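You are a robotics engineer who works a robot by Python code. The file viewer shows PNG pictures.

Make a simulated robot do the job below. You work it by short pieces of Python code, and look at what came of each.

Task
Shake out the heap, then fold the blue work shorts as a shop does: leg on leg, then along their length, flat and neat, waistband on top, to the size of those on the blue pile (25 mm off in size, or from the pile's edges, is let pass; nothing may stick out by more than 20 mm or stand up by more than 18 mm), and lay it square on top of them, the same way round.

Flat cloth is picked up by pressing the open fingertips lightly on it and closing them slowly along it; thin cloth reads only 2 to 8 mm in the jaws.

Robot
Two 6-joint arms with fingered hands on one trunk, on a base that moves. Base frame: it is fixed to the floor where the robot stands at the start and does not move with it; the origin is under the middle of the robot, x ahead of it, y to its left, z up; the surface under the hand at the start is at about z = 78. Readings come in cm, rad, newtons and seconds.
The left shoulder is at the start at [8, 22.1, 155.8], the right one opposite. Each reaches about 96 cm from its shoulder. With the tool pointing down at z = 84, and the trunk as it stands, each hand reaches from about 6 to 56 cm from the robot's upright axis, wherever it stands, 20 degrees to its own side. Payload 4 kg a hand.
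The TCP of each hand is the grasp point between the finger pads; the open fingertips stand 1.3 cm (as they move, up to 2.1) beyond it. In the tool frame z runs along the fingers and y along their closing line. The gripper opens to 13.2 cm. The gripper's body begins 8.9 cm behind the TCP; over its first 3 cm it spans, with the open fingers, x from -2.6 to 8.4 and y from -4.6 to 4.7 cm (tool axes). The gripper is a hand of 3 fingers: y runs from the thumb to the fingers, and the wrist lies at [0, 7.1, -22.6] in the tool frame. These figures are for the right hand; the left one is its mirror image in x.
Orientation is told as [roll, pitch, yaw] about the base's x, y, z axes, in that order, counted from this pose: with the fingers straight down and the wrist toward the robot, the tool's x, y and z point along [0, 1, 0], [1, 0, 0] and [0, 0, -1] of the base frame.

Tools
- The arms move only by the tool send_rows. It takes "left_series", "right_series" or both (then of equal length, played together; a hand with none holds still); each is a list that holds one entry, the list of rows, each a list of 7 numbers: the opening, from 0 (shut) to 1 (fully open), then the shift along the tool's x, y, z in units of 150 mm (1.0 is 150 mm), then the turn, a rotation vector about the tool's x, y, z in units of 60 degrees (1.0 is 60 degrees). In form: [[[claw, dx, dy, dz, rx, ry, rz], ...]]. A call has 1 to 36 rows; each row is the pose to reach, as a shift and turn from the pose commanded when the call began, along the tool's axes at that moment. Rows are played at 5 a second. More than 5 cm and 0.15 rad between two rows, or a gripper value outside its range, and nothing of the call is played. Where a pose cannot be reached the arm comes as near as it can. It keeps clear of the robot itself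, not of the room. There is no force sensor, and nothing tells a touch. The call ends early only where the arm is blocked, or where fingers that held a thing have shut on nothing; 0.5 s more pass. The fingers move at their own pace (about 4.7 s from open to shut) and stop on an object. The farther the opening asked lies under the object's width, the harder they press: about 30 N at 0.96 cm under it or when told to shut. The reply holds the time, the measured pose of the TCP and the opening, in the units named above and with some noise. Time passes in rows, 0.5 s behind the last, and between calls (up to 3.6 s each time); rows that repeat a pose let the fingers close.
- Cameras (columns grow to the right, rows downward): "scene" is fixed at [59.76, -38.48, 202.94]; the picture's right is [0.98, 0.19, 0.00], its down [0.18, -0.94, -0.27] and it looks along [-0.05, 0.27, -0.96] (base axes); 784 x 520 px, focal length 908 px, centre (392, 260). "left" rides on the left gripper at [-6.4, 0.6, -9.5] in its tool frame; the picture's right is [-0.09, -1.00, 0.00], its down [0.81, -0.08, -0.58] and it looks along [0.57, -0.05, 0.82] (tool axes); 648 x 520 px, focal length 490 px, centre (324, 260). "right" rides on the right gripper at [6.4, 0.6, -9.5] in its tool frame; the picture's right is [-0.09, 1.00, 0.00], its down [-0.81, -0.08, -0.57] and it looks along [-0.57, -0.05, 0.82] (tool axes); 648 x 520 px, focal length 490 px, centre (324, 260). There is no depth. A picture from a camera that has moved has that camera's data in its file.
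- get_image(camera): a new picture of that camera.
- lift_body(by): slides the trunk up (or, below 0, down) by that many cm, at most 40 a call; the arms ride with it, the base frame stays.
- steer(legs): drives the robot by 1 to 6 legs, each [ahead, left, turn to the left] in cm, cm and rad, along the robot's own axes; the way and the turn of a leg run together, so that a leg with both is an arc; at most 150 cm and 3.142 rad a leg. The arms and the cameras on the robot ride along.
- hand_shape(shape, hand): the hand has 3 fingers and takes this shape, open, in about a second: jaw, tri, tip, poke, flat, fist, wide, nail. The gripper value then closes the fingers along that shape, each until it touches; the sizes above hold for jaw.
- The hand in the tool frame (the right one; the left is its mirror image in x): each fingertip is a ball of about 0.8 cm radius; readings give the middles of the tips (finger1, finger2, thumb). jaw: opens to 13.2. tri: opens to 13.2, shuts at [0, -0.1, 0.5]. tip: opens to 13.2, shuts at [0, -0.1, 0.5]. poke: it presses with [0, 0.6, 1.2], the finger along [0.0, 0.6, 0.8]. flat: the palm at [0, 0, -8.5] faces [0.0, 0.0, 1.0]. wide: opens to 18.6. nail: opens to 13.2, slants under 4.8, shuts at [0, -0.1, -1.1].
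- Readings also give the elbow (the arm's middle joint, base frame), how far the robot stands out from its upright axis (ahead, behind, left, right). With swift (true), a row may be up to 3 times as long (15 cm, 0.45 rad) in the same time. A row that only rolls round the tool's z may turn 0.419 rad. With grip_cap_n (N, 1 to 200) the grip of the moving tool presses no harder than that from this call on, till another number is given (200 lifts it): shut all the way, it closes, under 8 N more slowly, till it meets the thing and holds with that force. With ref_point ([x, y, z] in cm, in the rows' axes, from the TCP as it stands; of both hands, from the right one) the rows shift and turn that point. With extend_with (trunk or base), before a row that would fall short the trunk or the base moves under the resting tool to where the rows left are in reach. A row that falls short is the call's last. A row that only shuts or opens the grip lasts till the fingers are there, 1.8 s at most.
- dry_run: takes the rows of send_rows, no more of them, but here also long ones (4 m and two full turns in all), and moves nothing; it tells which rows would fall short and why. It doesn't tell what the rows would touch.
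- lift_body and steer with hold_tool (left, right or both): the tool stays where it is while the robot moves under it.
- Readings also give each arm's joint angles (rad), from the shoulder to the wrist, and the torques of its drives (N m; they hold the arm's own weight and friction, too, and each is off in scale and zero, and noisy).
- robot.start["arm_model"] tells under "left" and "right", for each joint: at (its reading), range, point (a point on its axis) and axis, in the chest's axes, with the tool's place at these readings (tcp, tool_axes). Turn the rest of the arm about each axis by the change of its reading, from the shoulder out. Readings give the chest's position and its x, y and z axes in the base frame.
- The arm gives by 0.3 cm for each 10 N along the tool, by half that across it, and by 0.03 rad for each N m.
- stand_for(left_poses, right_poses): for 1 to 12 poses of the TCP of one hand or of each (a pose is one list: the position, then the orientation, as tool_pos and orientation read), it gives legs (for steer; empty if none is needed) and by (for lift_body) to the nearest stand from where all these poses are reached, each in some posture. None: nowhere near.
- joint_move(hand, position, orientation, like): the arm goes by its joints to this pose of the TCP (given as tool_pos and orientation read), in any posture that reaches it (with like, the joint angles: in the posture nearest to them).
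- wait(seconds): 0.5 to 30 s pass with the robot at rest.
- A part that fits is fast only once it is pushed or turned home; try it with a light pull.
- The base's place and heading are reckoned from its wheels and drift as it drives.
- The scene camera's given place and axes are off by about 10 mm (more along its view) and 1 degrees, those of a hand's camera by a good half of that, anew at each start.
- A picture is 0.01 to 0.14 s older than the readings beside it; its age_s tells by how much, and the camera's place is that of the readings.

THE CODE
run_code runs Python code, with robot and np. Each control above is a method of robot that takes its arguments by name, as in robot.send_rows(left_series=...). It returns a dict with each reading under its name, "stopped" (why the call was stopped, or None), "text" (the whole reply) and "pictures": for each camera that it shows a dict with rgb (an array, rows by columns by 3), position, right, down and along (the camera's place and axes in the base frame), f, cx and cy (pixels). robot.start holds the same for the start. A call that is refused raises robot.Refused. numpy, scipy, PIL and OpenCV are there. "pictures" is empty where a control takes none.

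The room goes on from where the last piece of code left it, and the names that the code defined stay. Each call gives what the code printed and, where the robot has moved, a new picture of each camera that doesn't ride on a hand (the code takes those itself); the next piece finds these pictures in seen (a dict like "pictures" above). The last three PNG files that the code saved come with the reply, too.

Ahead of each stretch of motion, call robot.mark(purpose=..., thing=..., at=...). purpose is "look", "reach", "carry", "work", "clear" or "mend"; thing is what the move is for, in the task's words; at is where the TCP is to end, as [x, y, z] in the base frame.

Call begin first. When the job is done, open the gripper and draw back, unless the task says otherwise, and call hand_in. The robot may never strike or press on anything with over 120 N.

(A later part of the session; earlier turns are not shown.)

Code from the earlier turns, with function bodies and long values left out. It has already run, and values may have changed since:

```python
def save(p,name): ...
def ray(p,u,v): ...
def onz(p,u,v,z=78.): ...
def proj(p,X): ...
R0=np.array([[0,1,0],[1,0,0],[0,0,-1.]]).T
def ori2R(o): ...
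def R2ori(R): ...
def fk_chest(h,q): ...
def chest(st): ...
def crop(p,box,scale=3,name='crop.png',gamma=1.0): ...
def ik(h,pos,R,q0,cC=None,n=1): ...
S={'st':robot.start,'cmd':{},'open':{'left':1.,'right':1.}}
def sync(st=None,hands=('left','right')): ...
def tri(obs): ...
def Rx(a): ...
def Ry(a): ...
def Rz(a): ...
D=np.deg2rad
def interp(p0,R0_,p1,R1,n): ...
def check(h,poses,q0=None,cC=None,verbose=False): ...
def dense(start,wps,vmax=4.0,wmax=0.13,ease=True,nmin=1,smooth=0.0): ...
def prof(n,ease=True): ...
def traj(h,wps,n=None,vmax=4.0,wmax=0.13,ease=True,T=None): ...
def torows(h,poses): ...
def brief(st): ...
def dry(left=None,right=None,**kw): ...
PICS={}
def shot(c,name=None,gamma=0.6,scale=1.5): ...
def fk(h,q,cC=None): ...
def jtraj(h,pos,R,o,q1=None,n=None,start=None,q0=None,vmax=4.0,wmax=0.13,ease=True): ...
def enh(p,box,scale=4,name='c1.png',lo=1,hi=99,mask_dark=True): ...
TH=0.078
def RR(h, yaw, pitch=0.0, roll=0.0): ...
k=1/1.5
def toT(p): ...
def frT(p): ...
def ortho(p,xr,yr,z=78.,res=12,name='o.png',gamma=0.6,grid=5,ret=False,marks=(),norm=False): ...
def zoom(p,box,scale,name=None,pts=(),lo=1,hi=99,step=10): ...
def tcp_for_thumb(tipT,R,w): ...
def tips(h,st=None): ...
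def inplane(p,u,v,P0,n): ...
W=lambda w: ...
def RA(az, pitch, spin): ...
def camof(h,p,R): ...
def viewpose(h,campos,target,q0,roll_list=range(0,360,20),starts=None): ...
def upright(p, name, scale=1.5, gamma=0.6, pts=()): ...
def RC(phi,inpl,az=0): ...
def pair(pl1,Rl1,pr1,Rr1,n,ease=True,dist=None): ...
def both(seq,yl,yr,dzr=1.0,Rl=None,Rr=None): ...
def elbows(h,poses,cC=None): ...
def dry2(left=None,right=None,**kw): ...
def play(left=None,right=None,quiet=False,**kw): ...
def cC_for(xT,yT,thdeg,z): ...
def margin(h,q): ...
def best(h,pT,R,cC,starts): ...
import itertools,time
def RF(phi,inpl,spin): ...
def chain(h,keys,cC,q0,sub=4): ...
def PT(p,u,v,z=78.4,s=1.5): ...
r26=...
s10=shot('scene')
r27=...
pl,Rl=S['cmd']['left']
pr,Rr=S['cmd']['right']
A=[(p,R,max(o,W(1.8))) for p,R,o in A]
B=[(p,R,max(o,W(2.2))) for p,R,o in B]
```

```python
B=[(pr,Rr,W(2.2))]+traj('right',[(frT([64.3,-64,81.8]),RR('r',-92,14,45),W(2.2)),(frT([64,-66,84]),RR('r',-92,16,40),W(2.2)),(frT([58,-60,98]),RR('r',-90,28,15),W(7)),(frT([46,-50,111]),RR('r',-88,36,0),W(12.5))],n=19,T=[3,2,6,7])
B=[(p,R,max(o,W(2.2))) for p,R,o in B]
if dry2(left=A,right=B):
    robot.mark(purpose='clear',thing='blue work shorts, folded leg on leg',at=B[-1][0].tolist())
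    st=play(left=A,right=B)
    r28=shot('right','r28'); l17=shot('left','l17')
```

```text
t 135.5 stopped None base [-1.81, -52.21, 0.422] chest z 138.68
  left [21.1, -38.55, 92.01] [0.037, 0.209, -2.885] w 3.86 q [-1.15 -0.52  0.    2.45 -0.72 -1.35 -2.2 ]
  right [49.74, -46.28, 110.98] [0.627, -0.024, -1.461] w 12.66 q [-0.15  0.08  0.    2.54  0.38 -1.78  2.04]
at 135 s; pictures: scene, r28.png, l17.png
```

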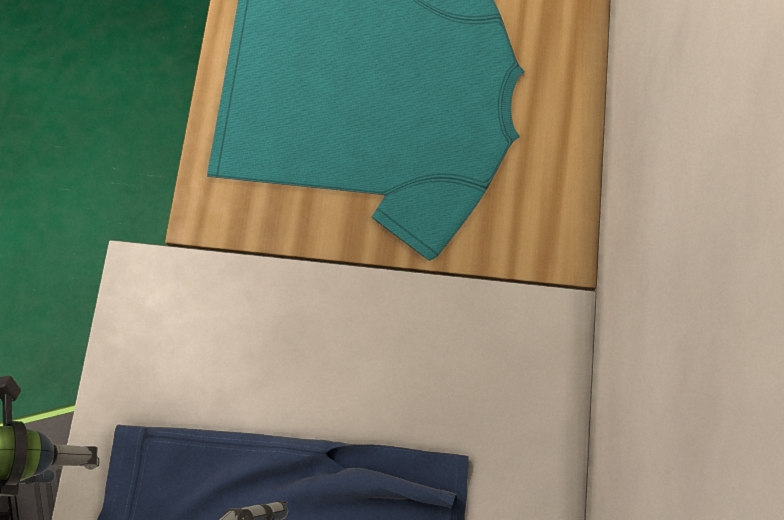

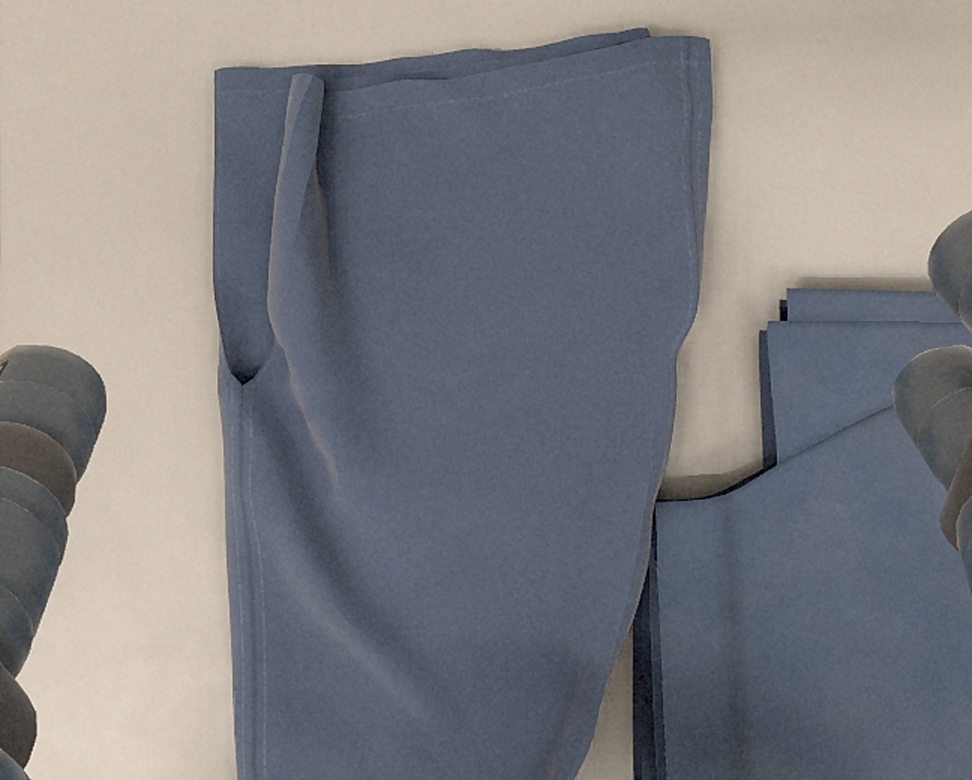

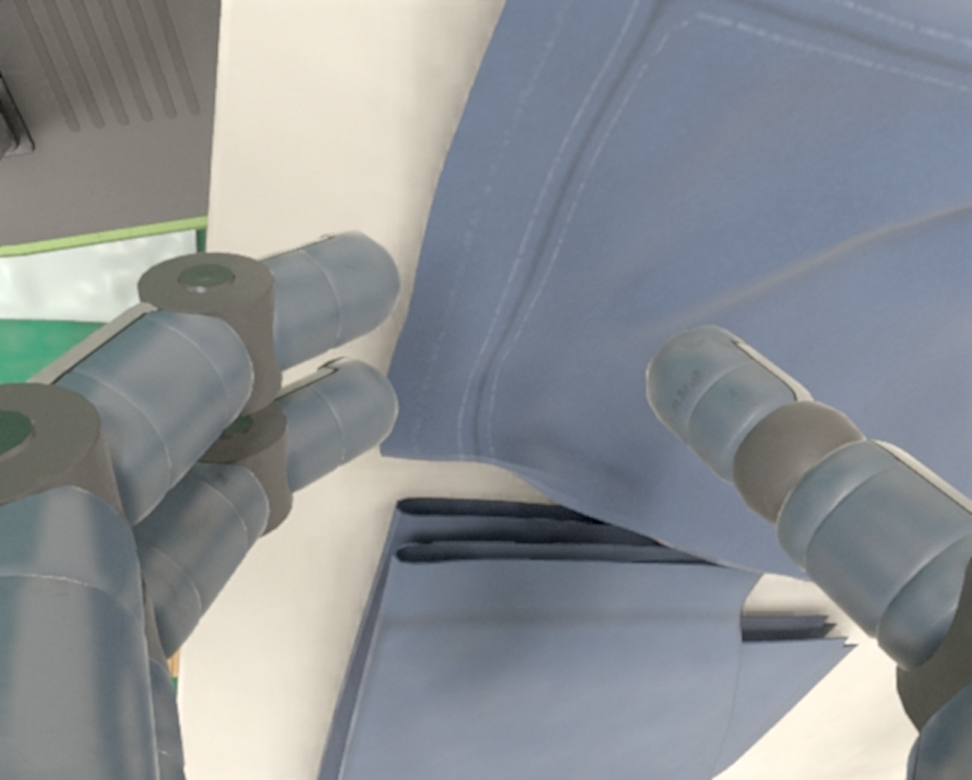

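```python
s12=shot('scene'); PICS['s12']=s12
ortho(r28,(20,72),(-70,-28),79.2,19,'o1.png',gamma=.55)
ortho(l17,(10,50),(-66,-28),79.2,22,'o2.png',gamma=.8)
zoom(r28,(130,20,300,360),3.2,'c1.png')
X,e=tri([(r28,292*k,74*k),(r27,84*k,270*k)]); print('fin tip',toT(X),e)
X,e=tri([(r28,215*k,69*k),(r27,94*k,209*k)]); print('low inner',toT(X),e)
for n_,uv in dict(Tout=(710,38),Bout=(646,28),Bin=(215,69),hip=(698,300),notch=(678,352),crotch=(243,384),f1=(219,384),f2=(236,778)).items(): print(n_,PT(r28,*uv,z=79.2))
```

```text
fin tip [ 64.5  -39.03  81.5 ] [array([-0.1, -0.2]), array([0.1, 0.1])]
low inner [ 66.25 -33.68  79.03] [array([-0.2, -0.6]), array([0.6, 0.6])]
Tout [ 66.28 -63.19  79.2 ]
Bout [ 67.09 -59.49  79.2 ]
Bin [ 66.12 -33.76  79.2 ]
hip [ 50.92 -61.77  79.2 ]
notch [ 47.93 -60.47  79.2 ]
crotch [ 47.19 -34.72  79.2 ]
f1 [ 47.25 -33.28  79.2 ]
f2 [ 23.94 -33.41  79.2 ]
at 135 s; pictures: o1.png, o2.png, c1.png
```

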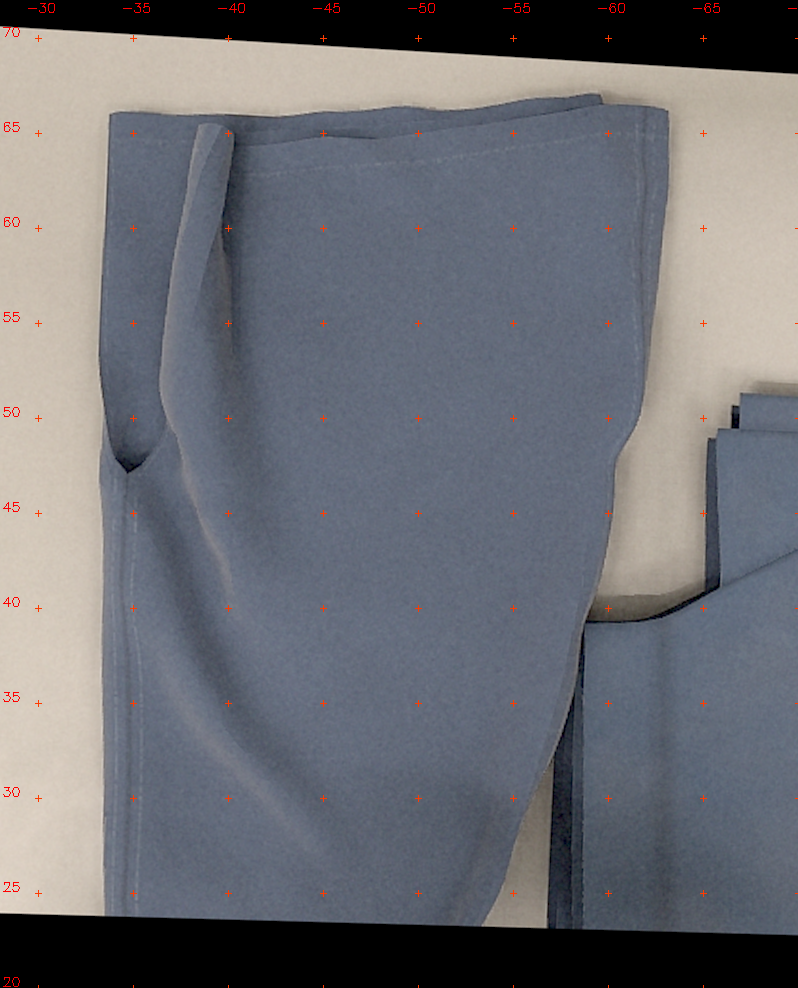

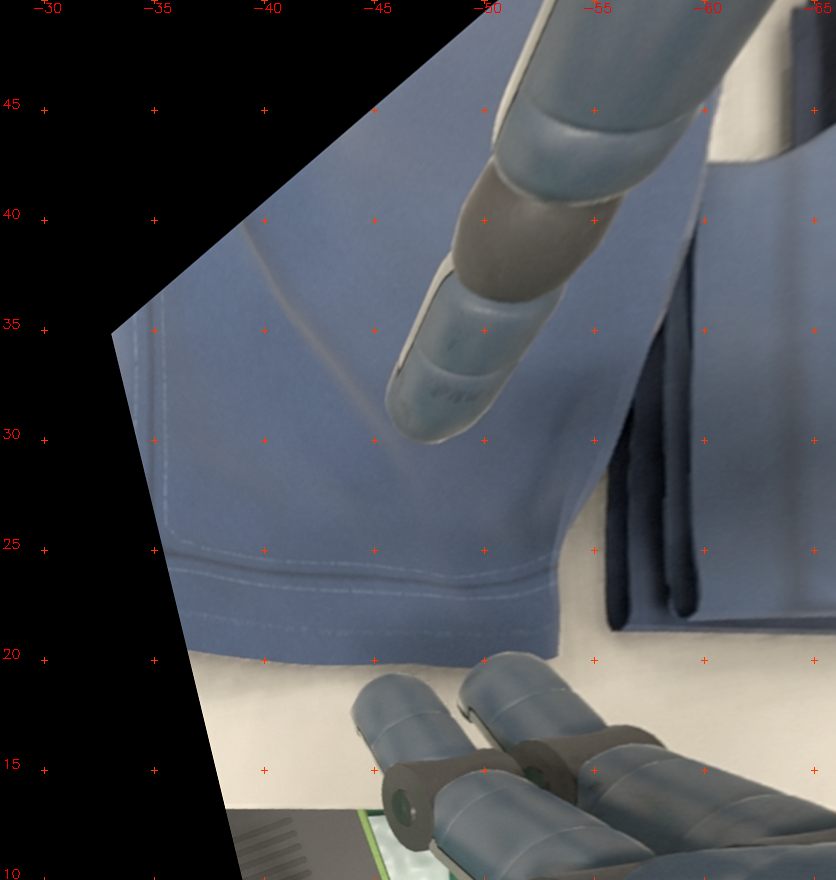

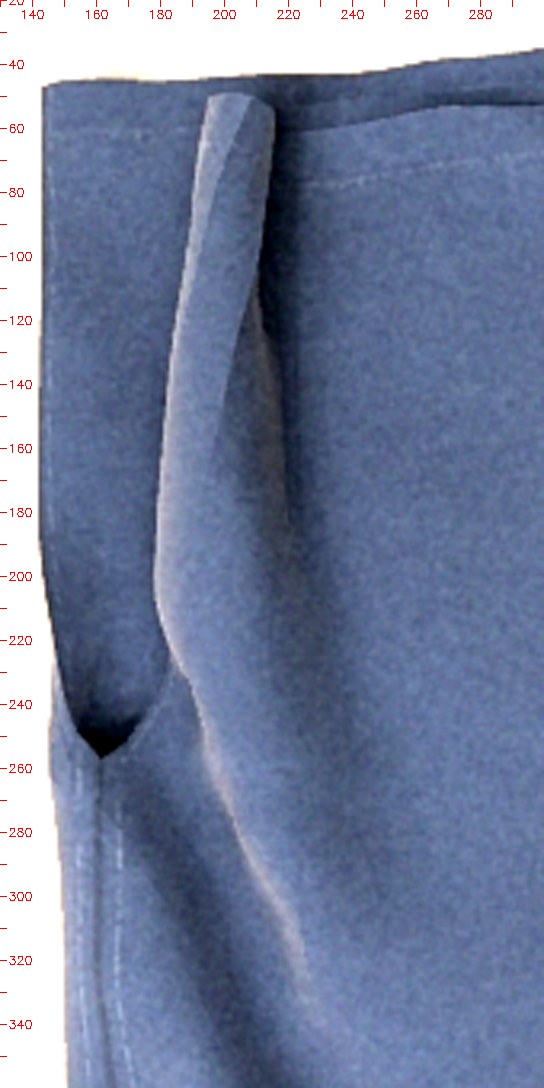

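```python
Rk=RR('r',-95,8,-5)
t=traj('right',[(frT([58,-42,93]),RR('r',-92,18,-2),W(6)),(frT([62.2,-39.7,84]),Rk,W(4.2))],vmax=3.5,wmax=.11)
print(len(t),check('right',t))
if dry2(right=t):
    robot.mark(purpose='mend',thing='standing inner edge of the upper leg of the shorts',at=frT([62.2,-39.7,80.5]).tolist())
    st=play(right=t); r29=shot('right','r29'); print(tips('right'))
    X,e=tri([(r28,292*k,74*k),(r27,84*k,270*k)]); print(proj(r29,X)*1.5)
```

```text
12 (array([-0.12,  0.51,  0.  ,  1.14,  0.48, -1.23,  2.  ]), np.float64(0.0), np.float64(0.17))
t 138.5 stopped None base [-1.81, -52.21, 0.422] chest z 138.68
  left [21.06, -38.51, 91.98] [0.037, 0.209, -2.885] w 3.86 q [-1.16 -0.53  0.    2.45 -0.72 -1.35 -2.2 ]
  right [65.06, -34.82, 83.98] [0.143, -0.075, -1.58] w 4.02 q [-0.12  0.49  0.    1.18  0.48 -1.24  2.01]
[[ 63.17 -42.66  83.85]
 [ 60.79 -42.54  83.49]
 [ 62.46 -36.91  83.35]]
[404.74 199.05]
at 139 s; pictures: scene, r29.png
```

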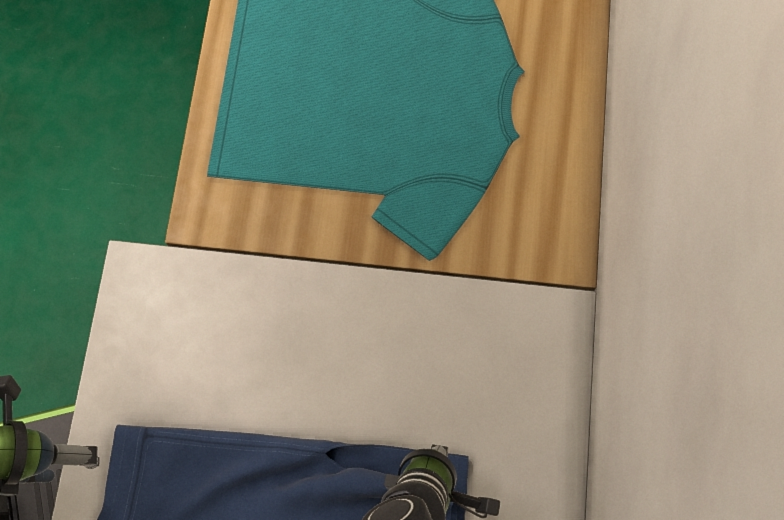

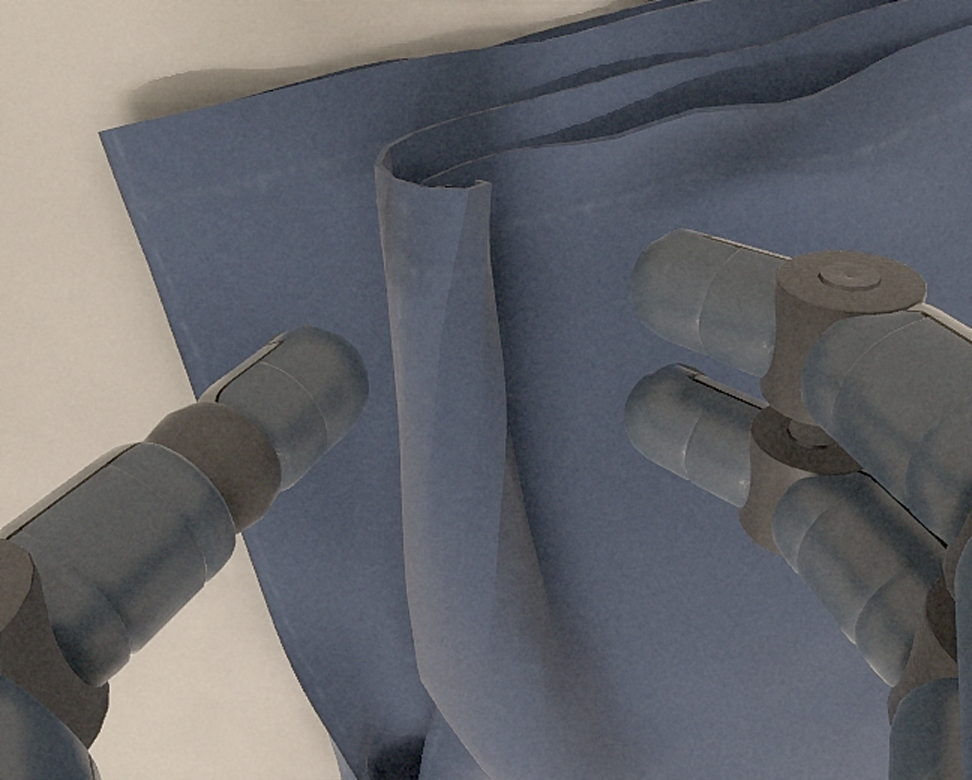

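```python
pd=frT([62.3,-39.4,80.55])
t=traj('right',[(pd,Rk,W(4.0))],vmax=1.2)+[(pd,Rk,0.)]
st=play(right=t,quiet=True); print(st['right_gripper_width'],st['right_fingertips'])
r30=shot('right','r30')
t=traj('right',[(frT([63.0,-38.3,81.2]),RR('r',-95,8,-22),0),(frT([63.7,-37.2,80.9]),RR('r',-95,10,-42),0)],n=7)
print(check('right',t))
if dry2(right=t):
    st=play(right=t); r31=shot('right','r31')
```

```text
0.0 [[1.19, 0.74, 0.52], [-1.24, 0.69, 0.57], [0.0, -0.45, 0.54]]
(array([-0.35,  0.95,  0.  ,  0.21, -0.14, -0.96,  2.26]), np.float64(2.28), np.float64(0.35))
right hand would fall short: row 6, 7 (row 6: the arm is stretched; short by 0.5 cm and 0.105 rad; the last pose is in reach with the trunk moved by -10.0 cm; with extend_with the robot looks for a place from which the rows are in reach)
right fingertips at the last pose, as now bent (base frame): [[67.7, -33.0, 81.2], [65.4, -33.3, 80.7], [66.5, -32.2, 80.3]]
at 142 s; pictures: scene, r30.png
```

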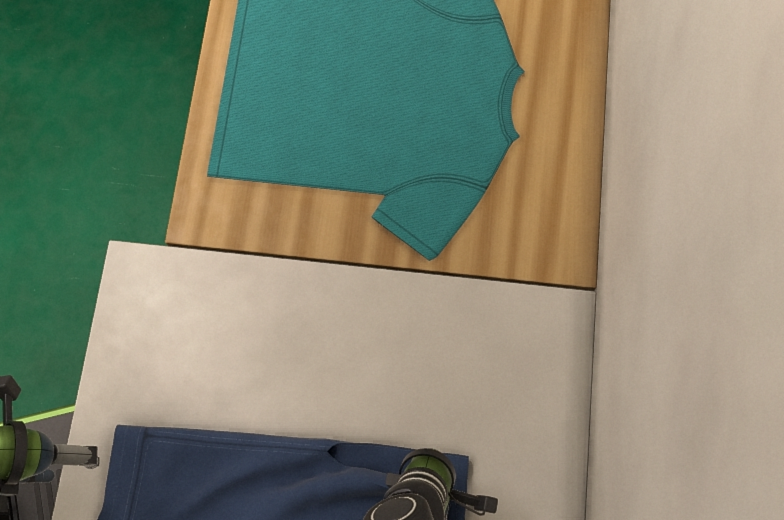

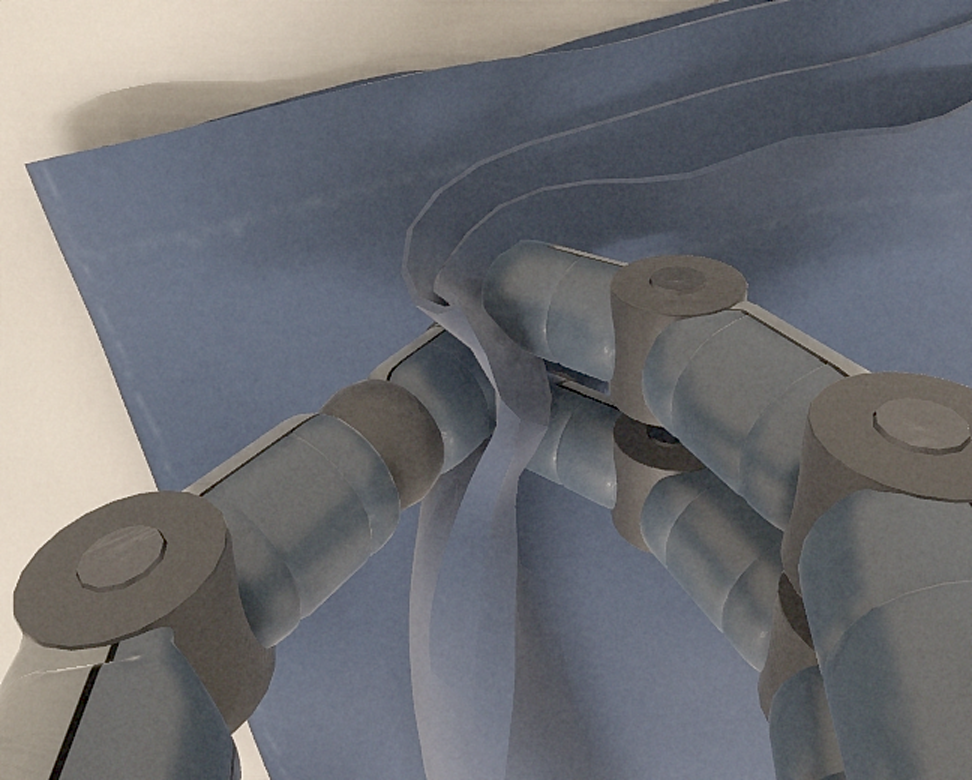

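```python
t=traj('right',[(frT([63.0,-38.4,81.2]),RR('r',-95,16,-22),0),(frT([63.6,-37.2,80.9]),RR('r',-95,22,-42),0)],n=7)
print(check('right',t))
if dry2(right=t):
    st=play(right=t); r31=shot('right','r31')
    s13=shot('scene'); zoom(s13,(90,400,490,520),2.8,'c1.png')
```

```text
(array([-0.39,  0.92,  0.  ,  0.21, -0.28, -0.87,  2.27]), np.float64(0.26), np.float64(0.25))
t 144.7 stopped None base [-1.81, -52.21, 0.422] chest z 138.68
  left [21.06, -38.46, 91.98] [0.038, 0.209, -2.885] w 3.86 q [-1.16 -0.53  0.    2.45 -0.72 -1.35 -2.2 ]
  right [66.33, -32.12, 80.81] [0.452, -0.698, -1.599] w 0.0 q [-0.39  0.9   0.    0.26 -0.28 -0.9   2.27]
at 145 s; pictures: scene, r31.png, c1.png
```

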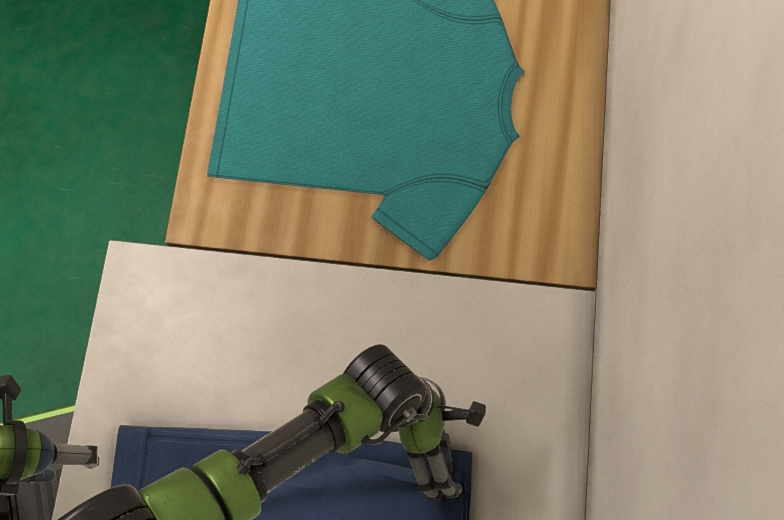

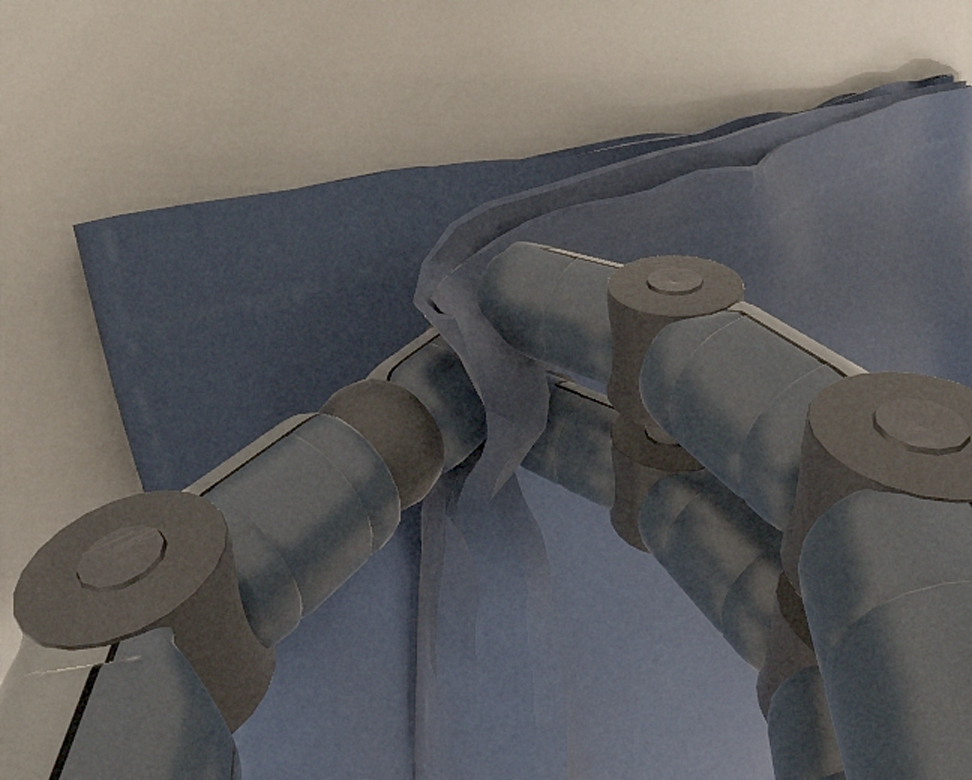

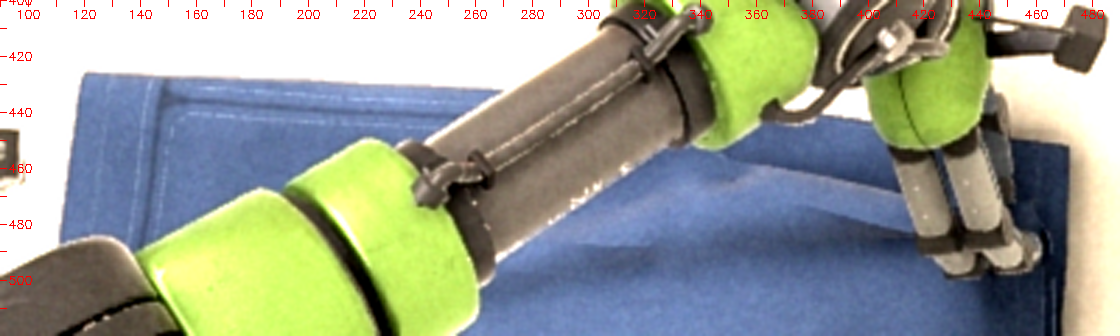

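```python
pr,Rr=S['cmd']['right']
B=[(pr,Rr,W(1.6))]+traj('right',[(frT([63.2,-34.6,81.3]),RR('r',-95,22,-40),W(1.6)),(frT([62,-33.5,85]),RR('r',-95,24,-32),W(1.6)),(frT([55,-40,98]),RR('r',-90,32,-10),W(6)),(frT([46,-47,109]),RR('r',-88,36,0),W(10))],n=16,T=[3,2,5,5])
B=[(p,R,max(o,W(1.6))) for p,R,o in B]
print(check('right',B))
if dry2(right=B):
    robot.mark(purpose='clear',thing='inner edge of the upper leg of the shorts',at=B[-1][0].tolist())
    st=play(right=B); r32=shot('right','r32')
    ortho(r32,(20,72),(-70,-28),79.2,19,'o1.png',gamma=.55)
```

```text
(array([-0.24,  0.07,  0.  ,  2.46,  0.31, -1.68,  2.06]), np.float64(0.49), np.float64(0.51))
right hand would fall short: row 4 (row 4: the arm is stretched; short by 1.0 cm and 0.017 rad; another posture of the arm reaches the last pose; with extend_with the robot looks for a place from which the rows are in reach)
right fingertips at the last pose, as now bent (base frame): [[50.8, -43.8, 109.3], [49.0, -44.1, 107.8], [49.8, -42.9, 108.6]]
at 145 s; pictures: scene
```

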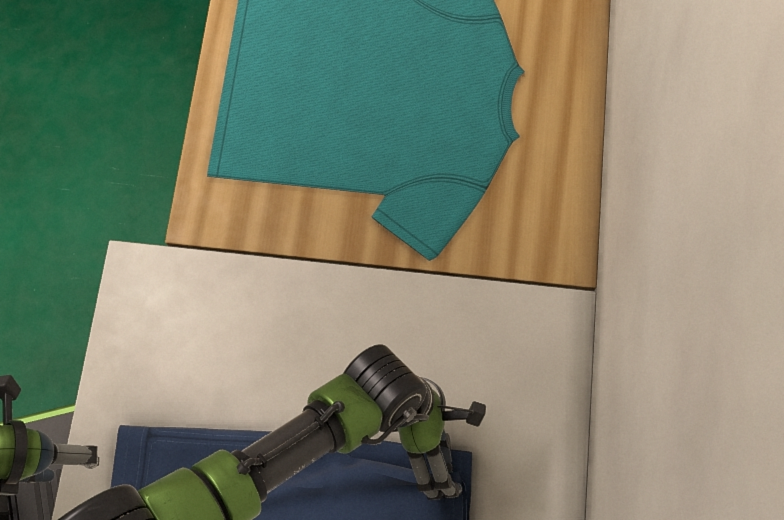

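```python
B=[(pr,Rr,W(1.6))]+traj('right',[(frT([63.1,-34.6,81.3]),RR('r',-95,25,-32),W(1.6)),(frT([62,-33.5,85]),RR('r',-95,26,-25),W(1.6)),(frT([55,-40,98]),RR('r',-90,32,-8),W(6)),(frT([46,-47,109]),RR('r',-88,36,0),W(10))],n=16,T=[3,2,5,5])
B=[(p,R,max(o,W(1.6))) for p,R,o in B]
print(check('right',B))
if dry2(right=B):
    robot.mark(purpose='clear',thing='inner edge of the upper leg of the shorts',at=B[-1][0].tolist())
    st=play(right=B); r32=shot('right','r32')
    ortho(r32,(20,72),(-70,-28),79.2,19,'o1.png',gamma=.55)
```

```text
(array([-0.24,  0.07,  0.  ,  2.46,  0.31, -1.68,  2.06]), np.float64(0.23), np.float64(0.24))
t 149.3 stopped None base [-1.81, -52.21, 0.422] chest z 138.68
  left [21.08, -38.5, 91.98] [0.037, 0.209, -2.885] w 3.86 q [-1.15 -0.53  0.    2.45 -0.72 -1.35 -2.2 ]
  right [49.5, -43.29, 109.0] [0.63, -0.023, -1.468] w 10.13 q [-0.24  0.06  0.    2.48  0.3  -1.68  2.06]
at 149 s; pictures: scene, r32.png, o1.png
```

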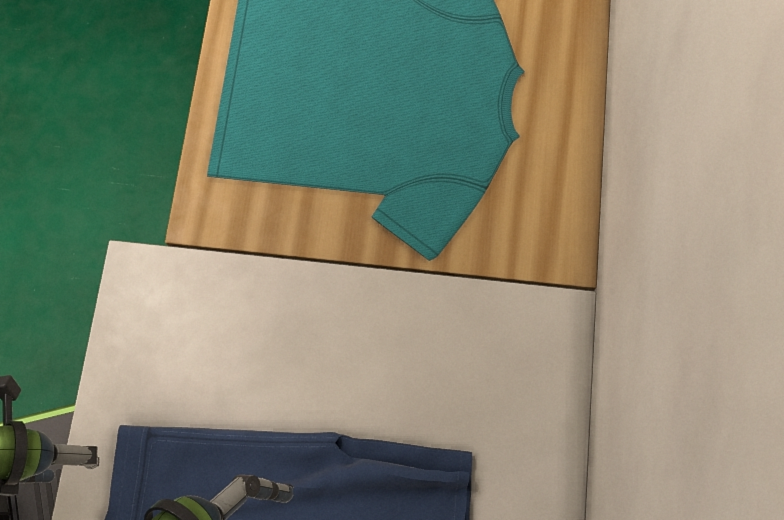

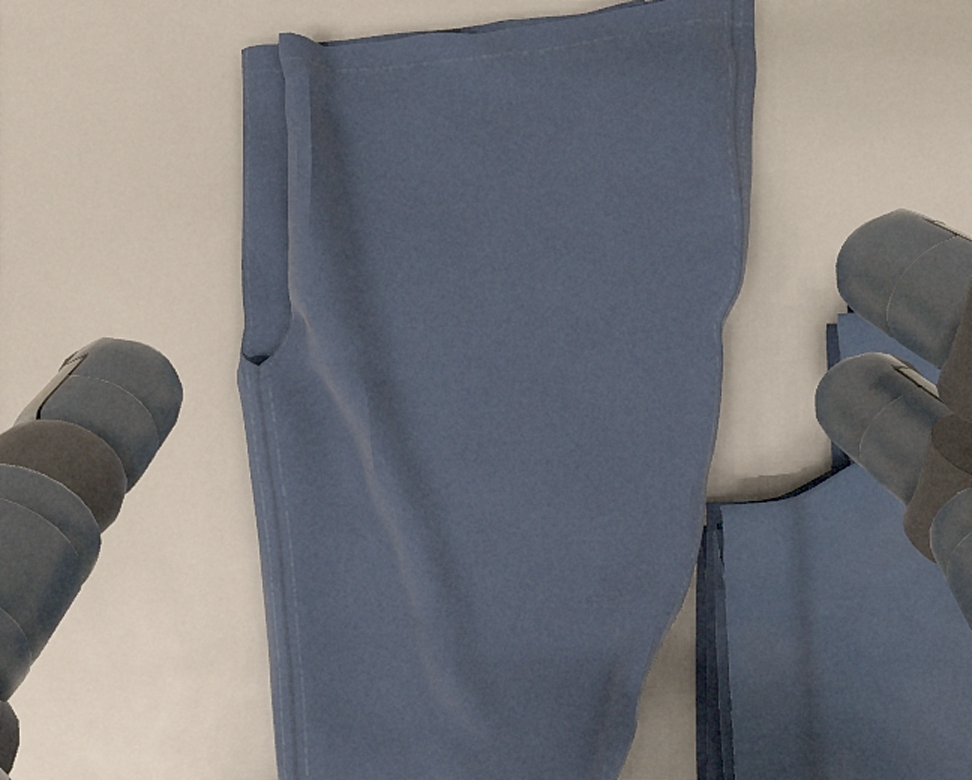

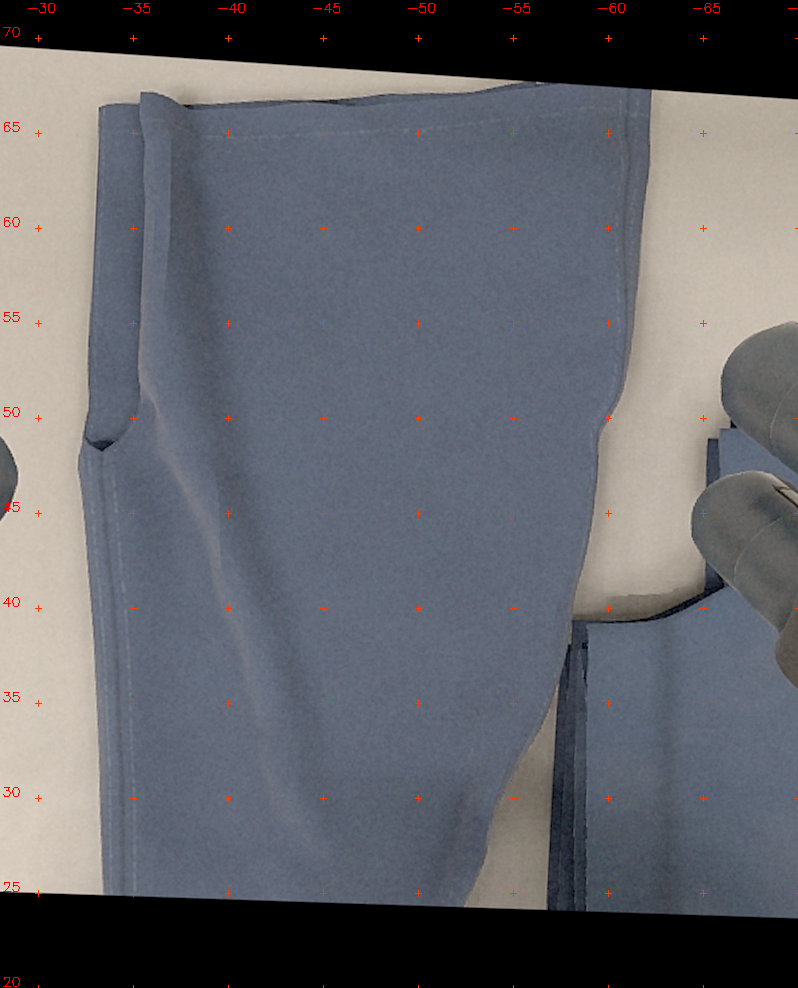

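```python
res=[]
for xb,yb,th,z,sr in itertools.product([-5,-1,3],[-38,-33,-28],[0,10],[146,139],[-172,-162]):
    c1=cC_for(xb,yb,th,z)
    a=chain('left',[([65.5,-38.5,79.4],RF(-5,0,-180)),([47.5,-38.5,96],RF(15,0,-180)),([30.5,-38.5,81.5],RF(40,0,-180)),([46,-36.5,80.5],RF(-20,0,-180)),([46,-36.5,81],RF(-35,0,-180)),([42,-36.5,112],RF(0,0,-180))],c1,[-.4,.5,0,1,-.3,-.8,-2.5],2)
    b=chain('right',[([66,-56.5,79.4],RF(-5,0,sr)),([47.5,-56.5,96],RF(15,0,sr)),([30.5,-56.5,81.5],RF(40,0,sr)),([46,-56,80.5],RF(-20,0,sr)),([46,-56,81],RF(-35,0,sr)),([42,-56,112],RF(0,0,sr))],c1,[0,.5,0,1,.3,-.8,2.7],2)
    res.append((min(a[0],b[0]),xb,yb,th,z,sr,np.array([a[0],b[0]]),np.array([q[6] for q in a[1]]),np.array([q[6] for q in b[1]]),np.array([q[5] for q in b[1]])))
res.sort(key=lambda x:-x[0])
for x in res[:14]: print(np.round(x[0],2),*x[1:])
```

```text
-0.57 3 -33 0 146 -162 [ 0.1  -0.57] [-2.34 -2.28 -1.25 -2.48 -2.59 -2.64] [2.61 2.59 0.74 2.74 2.8  2.89] [-0.83 -0.99 -1.7  -1.25 -1.46 -1.9 ]
-0.86 -5 -38 0 139 -162 [ 0.   -0.86] [-2.57 -2.59 -1.49 -2.7  -2.75 -2.85] [2.76 2.86 3.   2.9  2.93 3.  ] [-0.86 -1.19  0.14 -1.39 -1.56 -2.01]
-0.9 3 -33 0 146 -172 [ 0.1 -0.9] [-2.34 -2.28 -1.25 -2.48 -2.59 -2.64] [2.88 2.85 0.83 2.94 2.98 3.  ] [-0.79 -0.93 -1.72 -1.22 -1.43 -1.88]
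-1.65 -1 -38 0 139 -162 [-1.04 -1.65] [-2.62 -2.55 -1.46 -2.66 -2.72 -2.84] [2.79 2.86 2.35 2.91 2.95 3.  ] [-0.96 -1.18  0.26 -1.41 -1.61 -2.01]
-1.73 -1 -33 0 139 -162 [-0.68 -1.73] [-2.49 -2.47 -1.48 -2.57 -2.63 -2.77] [2.68 2.7  1.03 2.79 2.84 2.96] [-0.99 -1.22 -0.95 -1.44 -1.63 -2.01]
-1.85 -1 -33 0 139 -172 [-0.68 -1.85] [-2.49 -2.47 -1.48 -2.57 -2.63 -2.77] [2.91 2.92 3.   2.97 3.   3.  ] [-0.95 -1.17  0.24 -1.41 -1.61 -2.01]
-2.54 -5 -28 0 139 -172 [-2.54 -0.74] [-2.28 -2.42 -1.51 -2.51 -2.59 -2.71] [2.79 2.79 1.25 2.86 2.9  2.98] [-0.85 -1.2  -0.85 -1.39 -1.57 -2.01]
-2.54 -5 -28 0 139 -162 [-2.54 -1.11] [-2.28 -2.42 -1.51 -2.51 -2.59 -2.71] [2.54 2.59 1.17 2.68 2.74 2.88] [-0.89 -1.26 -1.02 -1.43 -1.6  -2.01]
-2.64 -5 -38 0 139 -172 [ 0.   -2.64] [-2.57 -2.59 -1.49 -2.7  -2.75 -2.85] [3.  3.  2.1 3.  3.  3. ] [-0.84 -1.16  0.28 -1.37 -1.55 -2.01]
-2.93 3 -38 0 146 -172 [ 0.1  -2.93] [-2.51 -2.36 -1.23 -2.59 -2.68 -2.72] [3. 3. 3. 3. 3. 3.] [-0.78 -0.9   0.46 -1.2  -1.42 -1.85]
-3.07 -1 -28 10 139 -172 [-2.87 -3.07] [-2.25 -2.4  -1.51 -2.49 -2.57 -2.69] [2.77 2.67 1.15 2.79 2.84 2.94] [-1.03 -1.23 -1.62 -1.44 -1.65 -2.01]
-3.19 -1 -28 10 139 -162 [-2.87 -3.19] [-2.25 -2.4  -1.51 -2.49 -2.57 -2.69] [2.55 2.48 1.04 2.62 2.69 2.84] [-1.08 -1.31 -1.71 -1.49 -1.69 -2.01]
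-3.27 -1 -28 0 146 -172 [-3.27 -0.01] [-2.12 -2.26 -1.28 -2.43 -2.54 -2.6 ] [2.72 2.68 1.01 2.82 2.87 2.91] [-0.7  -1.   -1.18 -1.22 -1.4  -1.86]
-3.27 -1 -28 0 146 -162 [-3.27 -0.01] [-2.12 -2.26 -1.28 -2.43 -2.54 -2.6 ] [2.44 2.45 0.92 2.62 2.69 2.79] [-0.75 -1.08 -1.3  -1.27 -1.44 -1.89]
at 149 s; pictures: none, as the robot has not moved
```

```python
res=[]
for xb,yb,th,z,sr,pe in itertools.product([-7,-3,1],[-38,-33],[0],[144,139],[-170],[20,30]):
    c1=cC_for(xb,yb,th,z)
    a=chain('left',[([65.5,-38.5,79.4],RF(-3,0,-180)),([47.5,-38.5,96],RF(12,0,-180)),([30.5,-38.5,81.5],RF(pe,0,-180)),([46,-36.5,80.5],RF(-20,0,-180)),([46,-36.5,81],RF(-35,0,-180)),([46,-36.5,110],RF(15,0,-180))],c1,[-.4,.5,0,1,-.3,-.8,-2.5],4)
    b=chain('right',[([66,-56.5,79.4],RF(-3,0,sr)),([47.5,-56.5,96],RF(12,0,sr)),([30.5,-56.5,81.5],RF(pe,0,sr)),([46,-56,80.5],RF(-20,0,sr)),([46,-56,81],RF(-35,0,sr)),([46,-56,110],RF(15,0,sr))],c1,[0,.5,0,1,.3,-.8,2.7],4)
    res.append((min(a[0],b[0]),xb,yb,th,z,pe,np.array([a[0],b[0]]),a[1][0],a[1][2],b[1][2]))
res.sort(key=lambda x:-x[0])
for x in res[:14]: print(np.round(x[0],2),*x[1:])
```

```text
-0.01 -3 -33 0 139 20 [ 0.14 -0.01] [-0.47  0.79  0.    0.49 -0.41 -0.74 -2.44] [-1.19 -0.23  0.    1.87 -0.99 -1.28 -1.83] [ 0.23 -0.72  0.    2.17  0.66 -0.53  2.29]
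-0.01 -3 -33 0 139 30 [ 0.14 -0.01] [-0.47  0.79  0.    0.49 -0.41 -0.74 -2.44] [-1.29 -0.25  0.    1.8  -1.21 -1.3  -1.66] [ 0.32 -0.78  0.    2.1   1.26 -0.43  1.65]
-0.01 1 -33 0 144 20 [ 0.18 -0.01] [-0.5   0.69  0.    0.53 -0.47 -0.69 -2.36] [-1.32 -0.24  0.    1.74 -1.05 -1.32 -1.63] [ 0.36 -0.78  0.    2.03  1.04 -0.49  1.83]
-0.01 1 -33 0 144 30 [ 0.18 -0.01] [-0.5   0.69  0.    0.53 -0.47 -0.69 -2.36] [-1.43 -0.24  0.    1.65 -1.24 -1.38 -1.47] [ 0.58 -0.81  0.    1.94  1.55 -0.65  1.22]
-1.32 1 -33 0 139 20 [ 0.26 -1.32] [-0.5   0.59  0.    0.86 -0.37 -0.9  -2.49] [-1.32 -0.26  0.    1.89 -1.02 -1.39 -1.75] [ 0.36 -0.83  0.    2.2   0.87 -0.56  2.02]
-1.32 1 -33 0 139 30 [ 0.26 -1.32] [-0.5   0.59  0.    0.86 -0.37 -0.9  -2.49] [-1.43 -0.27  0.    1.82 -1.22 -1.43 -1.6 ] [ 0.58 -0.88  0.    2.12  1.4  -0.66  1.4 ]
-1.36 1 -38 0 144 20 [ 0.22 -1.36] [-0.42  0.56  0.    0.76 -0.36 -0.76 -2.53] [-1.27 -0.37  0.    1.83 -1.05 -1.26 -1.63] [-0.15 -0.79  0.    2.03  0.09 -0.2   3.  ]
-1.57 -3 -38 0 139 30 [ 0.2  -1.57] [-0.39  0.66  0.    0.74 -0.32 -0.82 -2.6 ] [-1.23 -0.37  0.    1.9  -1.21 -1.24 -1.65] [-0.15 -0.79  0.    2.1   0.07 -0.1   3.  ]
-1.57 -3 -38 0 139 20 [ 0.2  -1.57] [-0.39  0.66  0.    0.74 -0.32 -0.82 -2.6 ] [-1.12 -0.35  0.    1.96 -0.98 -1.21 -1.85] [-0.13 -0.73  0.    2.17  0.08 -0.4   3.  ]
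-2.05 1 -38 0 139 30 [ 0.16 -2.05] [-0.42  0.5   0.    1.01 -0.31 -0.93 -2.61] [-1.4  -0.4   0.    1.92 -1.22 -1.39 -1.58] [-0.16 -0.89  0.    2.12  0.08 -0.02  3.  ]
-2.05 1 -38 0 139 20 [ 0.16 -2.05] [-0.42  0.5   0.    1.01 -0.31 -0.93 -2.61] [-1.27 -0.39  0.    1.99 -1.02 -1.33 -1.76] [-0.14 -0.84  0.    2.2   0.09 -0.32  3.  ]
-7.33 1 -38 0 144 30 [ 0.22 -7.33] [-0.42  0.56  0.    0.76 -0.36 -0.76 -2.53] [-1.4  -0.37  0.    1.75 -1.25 -1.35 -1.45] [-0.53 -0.81  0.    1.94  1.44  0.39  1.77]
-19.64 -7 -33 0 139 20 [-19.64  -0.01] [-0.44  0.94  0.    0.21 -0.49 -0.55 -2.36] [-1.25  0.73  0.    0.03 -1.32 -1.53 -1.15] [ 0.17 -0.62  0.    2.12  0.52 -0.55  2.46]
-19.64 -7 -33 0 139 30 [-19.64  -0.01] [-0.44  0.94  0.    0.21 -0.49 -0.55 -2.36] [-1.33  0.64  0.    0.03 -1.51 -1.66 -0.9 ] [ 0.22 -0.68  0.    2.07  1.04 -0.37  1.92]
at 149 s; pictures: none, as the robot has not moved
```

```python
def RG(az,phi,spin,inpl=0): return Rz(TH+D(az))@Ry(D(-phi))@Rz(D(spin))@Rx(D(inpl))@R0
def lay_keys(x,spin): return [([x,-60.5,109],RG(90,25,spin)),([x,-72,95],RG(90,42,spin)),([x,-82.5,83],RG(90,52,spin)),([x,-88.5,83],RG(90,52,spin))]
res=[]
for xb,yb,th,z in itertools.product([-8,0,8],[-95,-105,-115,-125],[15,30,45],[150,142]):
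    c1=cC_for(xb,yb,th,z)
    a=chain('left',lay_keys(23.5,-180),c1,[-.4,0,0,1.8,-.9,-1.2,-1.5],2)
    b=chain('right',lay_keys(43.5,-175),c1,[-.3,.3,0,1.5,.5,-.8,2.2],2)
    res.append((min(a[0],b[0]),xb,yb,th,z,np.array([a[0],b[0]]),a[1][0],a[1][3],b[1][0],b[1][3]))
res.sort(key=lambda x:-x[0])
for x in res[:12]: print(np.round(x[0],2),*x[1:])
```

```text
0.27 -8 -125 45 142 [0.27 0.54] [-0.2   0.44  0.    1.74 -0.87 -1.41 -2.38] [-0.95  0.19  0.    1.05 -1.55 -1.74 -1.24] [-0.3   0.91  0.    0.89  0.67 -0.86  2.37] [ 0.12  0.1   0.    1.16  1.81 -1.    1.12]
0.24 0 -125 45 150 [0.24 0.35] [-0.1   0.19  0.    1.85 -0.83 -1.25 -2.33] [-0.99  0.1   0.    0.9  -1.48 -1.76 -0.99] [-0.41  0.75  0.    0.96  0.62 -0.72  2.42] [-0.03  0.07  0.    0.93  2.07 -0.97  0.76]
0.23 0 -125 45 142 [0.23 0.43] [-0.1   0.29  0.    1.98 -0.79 -1.41 -2.5 ] [-0.99 -0.04  0.    1.33 -1.54 -1.78 -1.29] [-0.41  0.79  0.    1.12  0.51 -0.89  2.57] [-0.03 -0.06  0.    1.35  1.87 -0.86  1.1 ]
0.19 8 -125 45 150 [0.19 0.37] [ 0.03  0.05  0.    2.04 -0.73 -1.2  -2.45] [-1.06 -0.12  0.    1.15 -1.45 -1.82 -1.01] [-0.54  0.66  0.    1.12  0.43 -0.72  2.63] [-0.24 -0.07  0.    1.09  2.25 -0.81  0.66]
0.17 8 -125 45 142 [0.17 0.27] [ 0.03  0.16  0.    2.17 -0.68 -1.38 -2.61] [-1.06 -0.24  0.    1.52 -1.52 -1.84 -1.28] [-0.54  0.71  0.    1.26  0.36 -0.9   2.74] [-0.24 -0.19  0.    1.48  2.   -0.67  0.99]
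0.13 0 -125 30 142 [0.13 0.27] [ 0.22  0.17  0.    2.16 -0.74 -1.41 -2.57] [-0.84 -0.18  0.    1.47 -1.51 -1.88 -1.29] [-0.66  1.05  0.    0.62  0.67 -0.7   2.36] [-0.32  0.11  0.    1.16  1.91 -0.84  1.05]
0.06 -8 -115 45 142 [0.06 0.53] [-0.39  0.33  0.    1.92 -0.99 -1.57 -2.34] [-1.18  0.28  0.    0.92 -1.46 -1.95 -1.19] [-0.22  0.63  0.    1.41  0.64 -1.1   2.47] [ 0.35 -0.05  0.    1.33  1.71 -1.22  1.19]
0.06 8 -125 30 150 [0.06 0.22] [ 0.39 -0.08  0.    2.19 -0.65 -1.15 -2.53] [-0.95 -0.25  0.    1.26 -1.36 -1.95 -0.98] [-0.77  0.91  0.    0.66  0.62 -0.55  2.41] [-0.5   0.11  0.    0.88  2.27 -0.84  0.63]
0.04 0 -115 45 150 [0.04 0.5 ] [-0.31  0.06  0.    2.03 -0.95 -1.42 -2.24] [-1.26  0.22  0.    0.73 -1.31 -1.97 -0.91] [-0.35  0.46  0.    1.46  0.58 -0.93  2.5 ] [ 0.23 -0.11  0.    1.13  1.88 -1.17  0.88]
0.02 8 -125 30 142 [0.02 0.4 ] [ 0.39  0.04  0.    2.32 -0.6  -1.37 -2.69] [-0.95 -0.37  0.    1.62 -1.46 -1.99 -1.24] [-0.77  0.91  0.    0.89  0.46 -0.75  2.61] [-0.5  -0.03  0.    1.32  2.   -0.68  1.  ]
-0.49 0 -105 45 150 [-0.49  0.51] [-0.57 -0.03  0.    2.13 -1.09 -1.62 -2.14] [-1.47  0.55  0.    0.16 -1.04 -2.01 -0.6 ] [-0.25  0.23  0.    1.8   0.62 -1.07  2.49] [ 0.6  -0.21  0.    1.22  1.66 -1.48  0.94]
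-0.51 0 -115 45 142 [-0.51  0.38] [-0.31  0.17  0.    2.15 -0.94 -1.56 -2.44] [-1.25  0.04  0.    1.25 -1.46 -2.01 -1.27] [-0.35  0.54  0.    1.58  0.51 -1.1   2.62] [ 0.23 -0.23  0.    1.51  1.76 -1.1   1.16]
at 149 s; pictures: none, as the robot has not moved
```

```python
print([PT(PICS['l3'],u,v,78) for u,v in [(330,0),(505,245)]])
for uv in [(0,257),(195,232),(195,290),(0,320),(205,225),(100,322)]: print(uv,PT(l17,*uv,z=0),PT(l17,*uv,z=25))
print(PT(l17,222,0,78),PT(l17,180,680,78))
crop(l17,(0,100,200,520),2.4,'c1.png',1.0)
crop(PICS['r4'],(400,250,648,520),3,'c2.png',.6)
```

```text
[array([ 31.5 , -98.01,  78.  ]), array([ 69.75, -97.79,  78.  ])]
(0, 257) [-17.33 -92.42   0.  ] [ -9.45 -77.93  25.  ]
(195, 232) [  7.06 -84.41   0.  ] [  8.9 -71.9  25. ]
(195, 290) [  7.46 -93.76   0.  ] [  9.2  -78.93  25.  ]
(0, 320) [ -18.24 -102.71    0.  ] [-10.13 -85.66  25.  ]
(205, 225) [  8.32 -83.11   0.  ] [  9.85 -70.93  25.  ]
(100, 322) [  -5.33 -101.2     0.  ] [ -0.42 -84.53  25.  ]
[ 13.19 -38.46  78.  ] [ 13.14 -70.44  78.  ]
at 149 s; pictures: c1.png, c2.png
```

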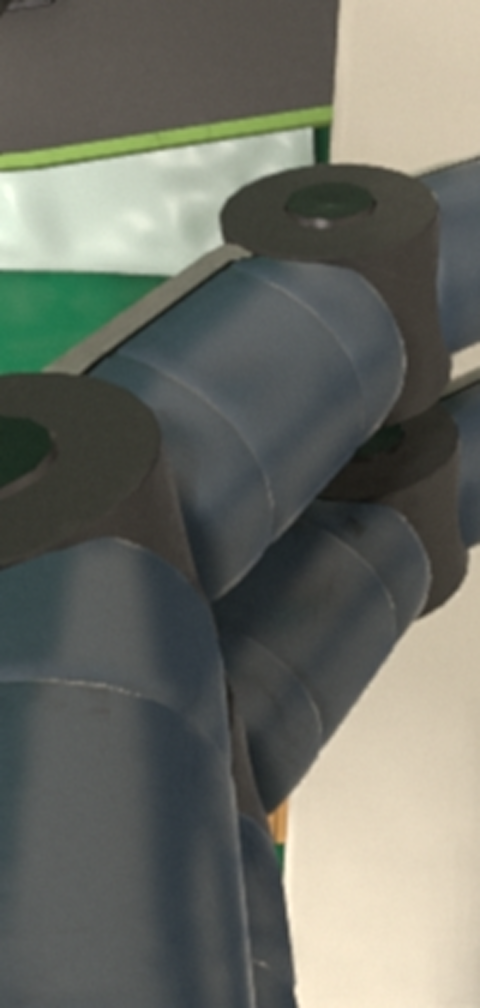

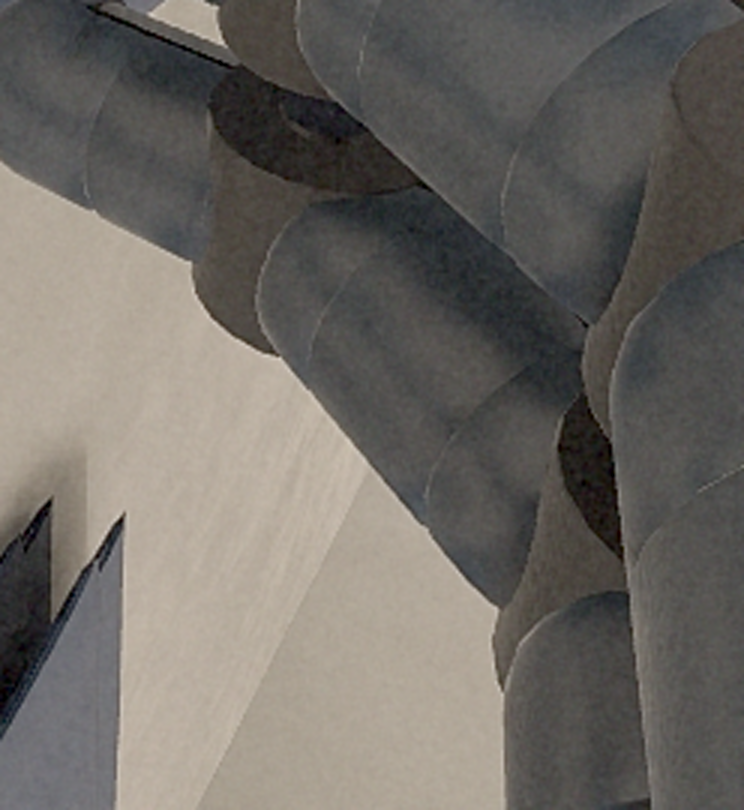

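```python
pl,Rl=S['cmd']['left']
robot.mark(purpose='look',thing='floor beside the blue pile, where the base must go',at=pl.tolist())
st=play(left=[(pl,Rl,0.9)]*2,quiet=True); print(st['left_gripper_width'])
l18=shot('left','l18',gamma=.9)
ortho(l18,(-80,40),(-260,-40),0,4.5,'o1.png',gamma=.9,grid=20)
```

```text
11.89
at 151 s; pictures: scene, l18.png, o1.png
```

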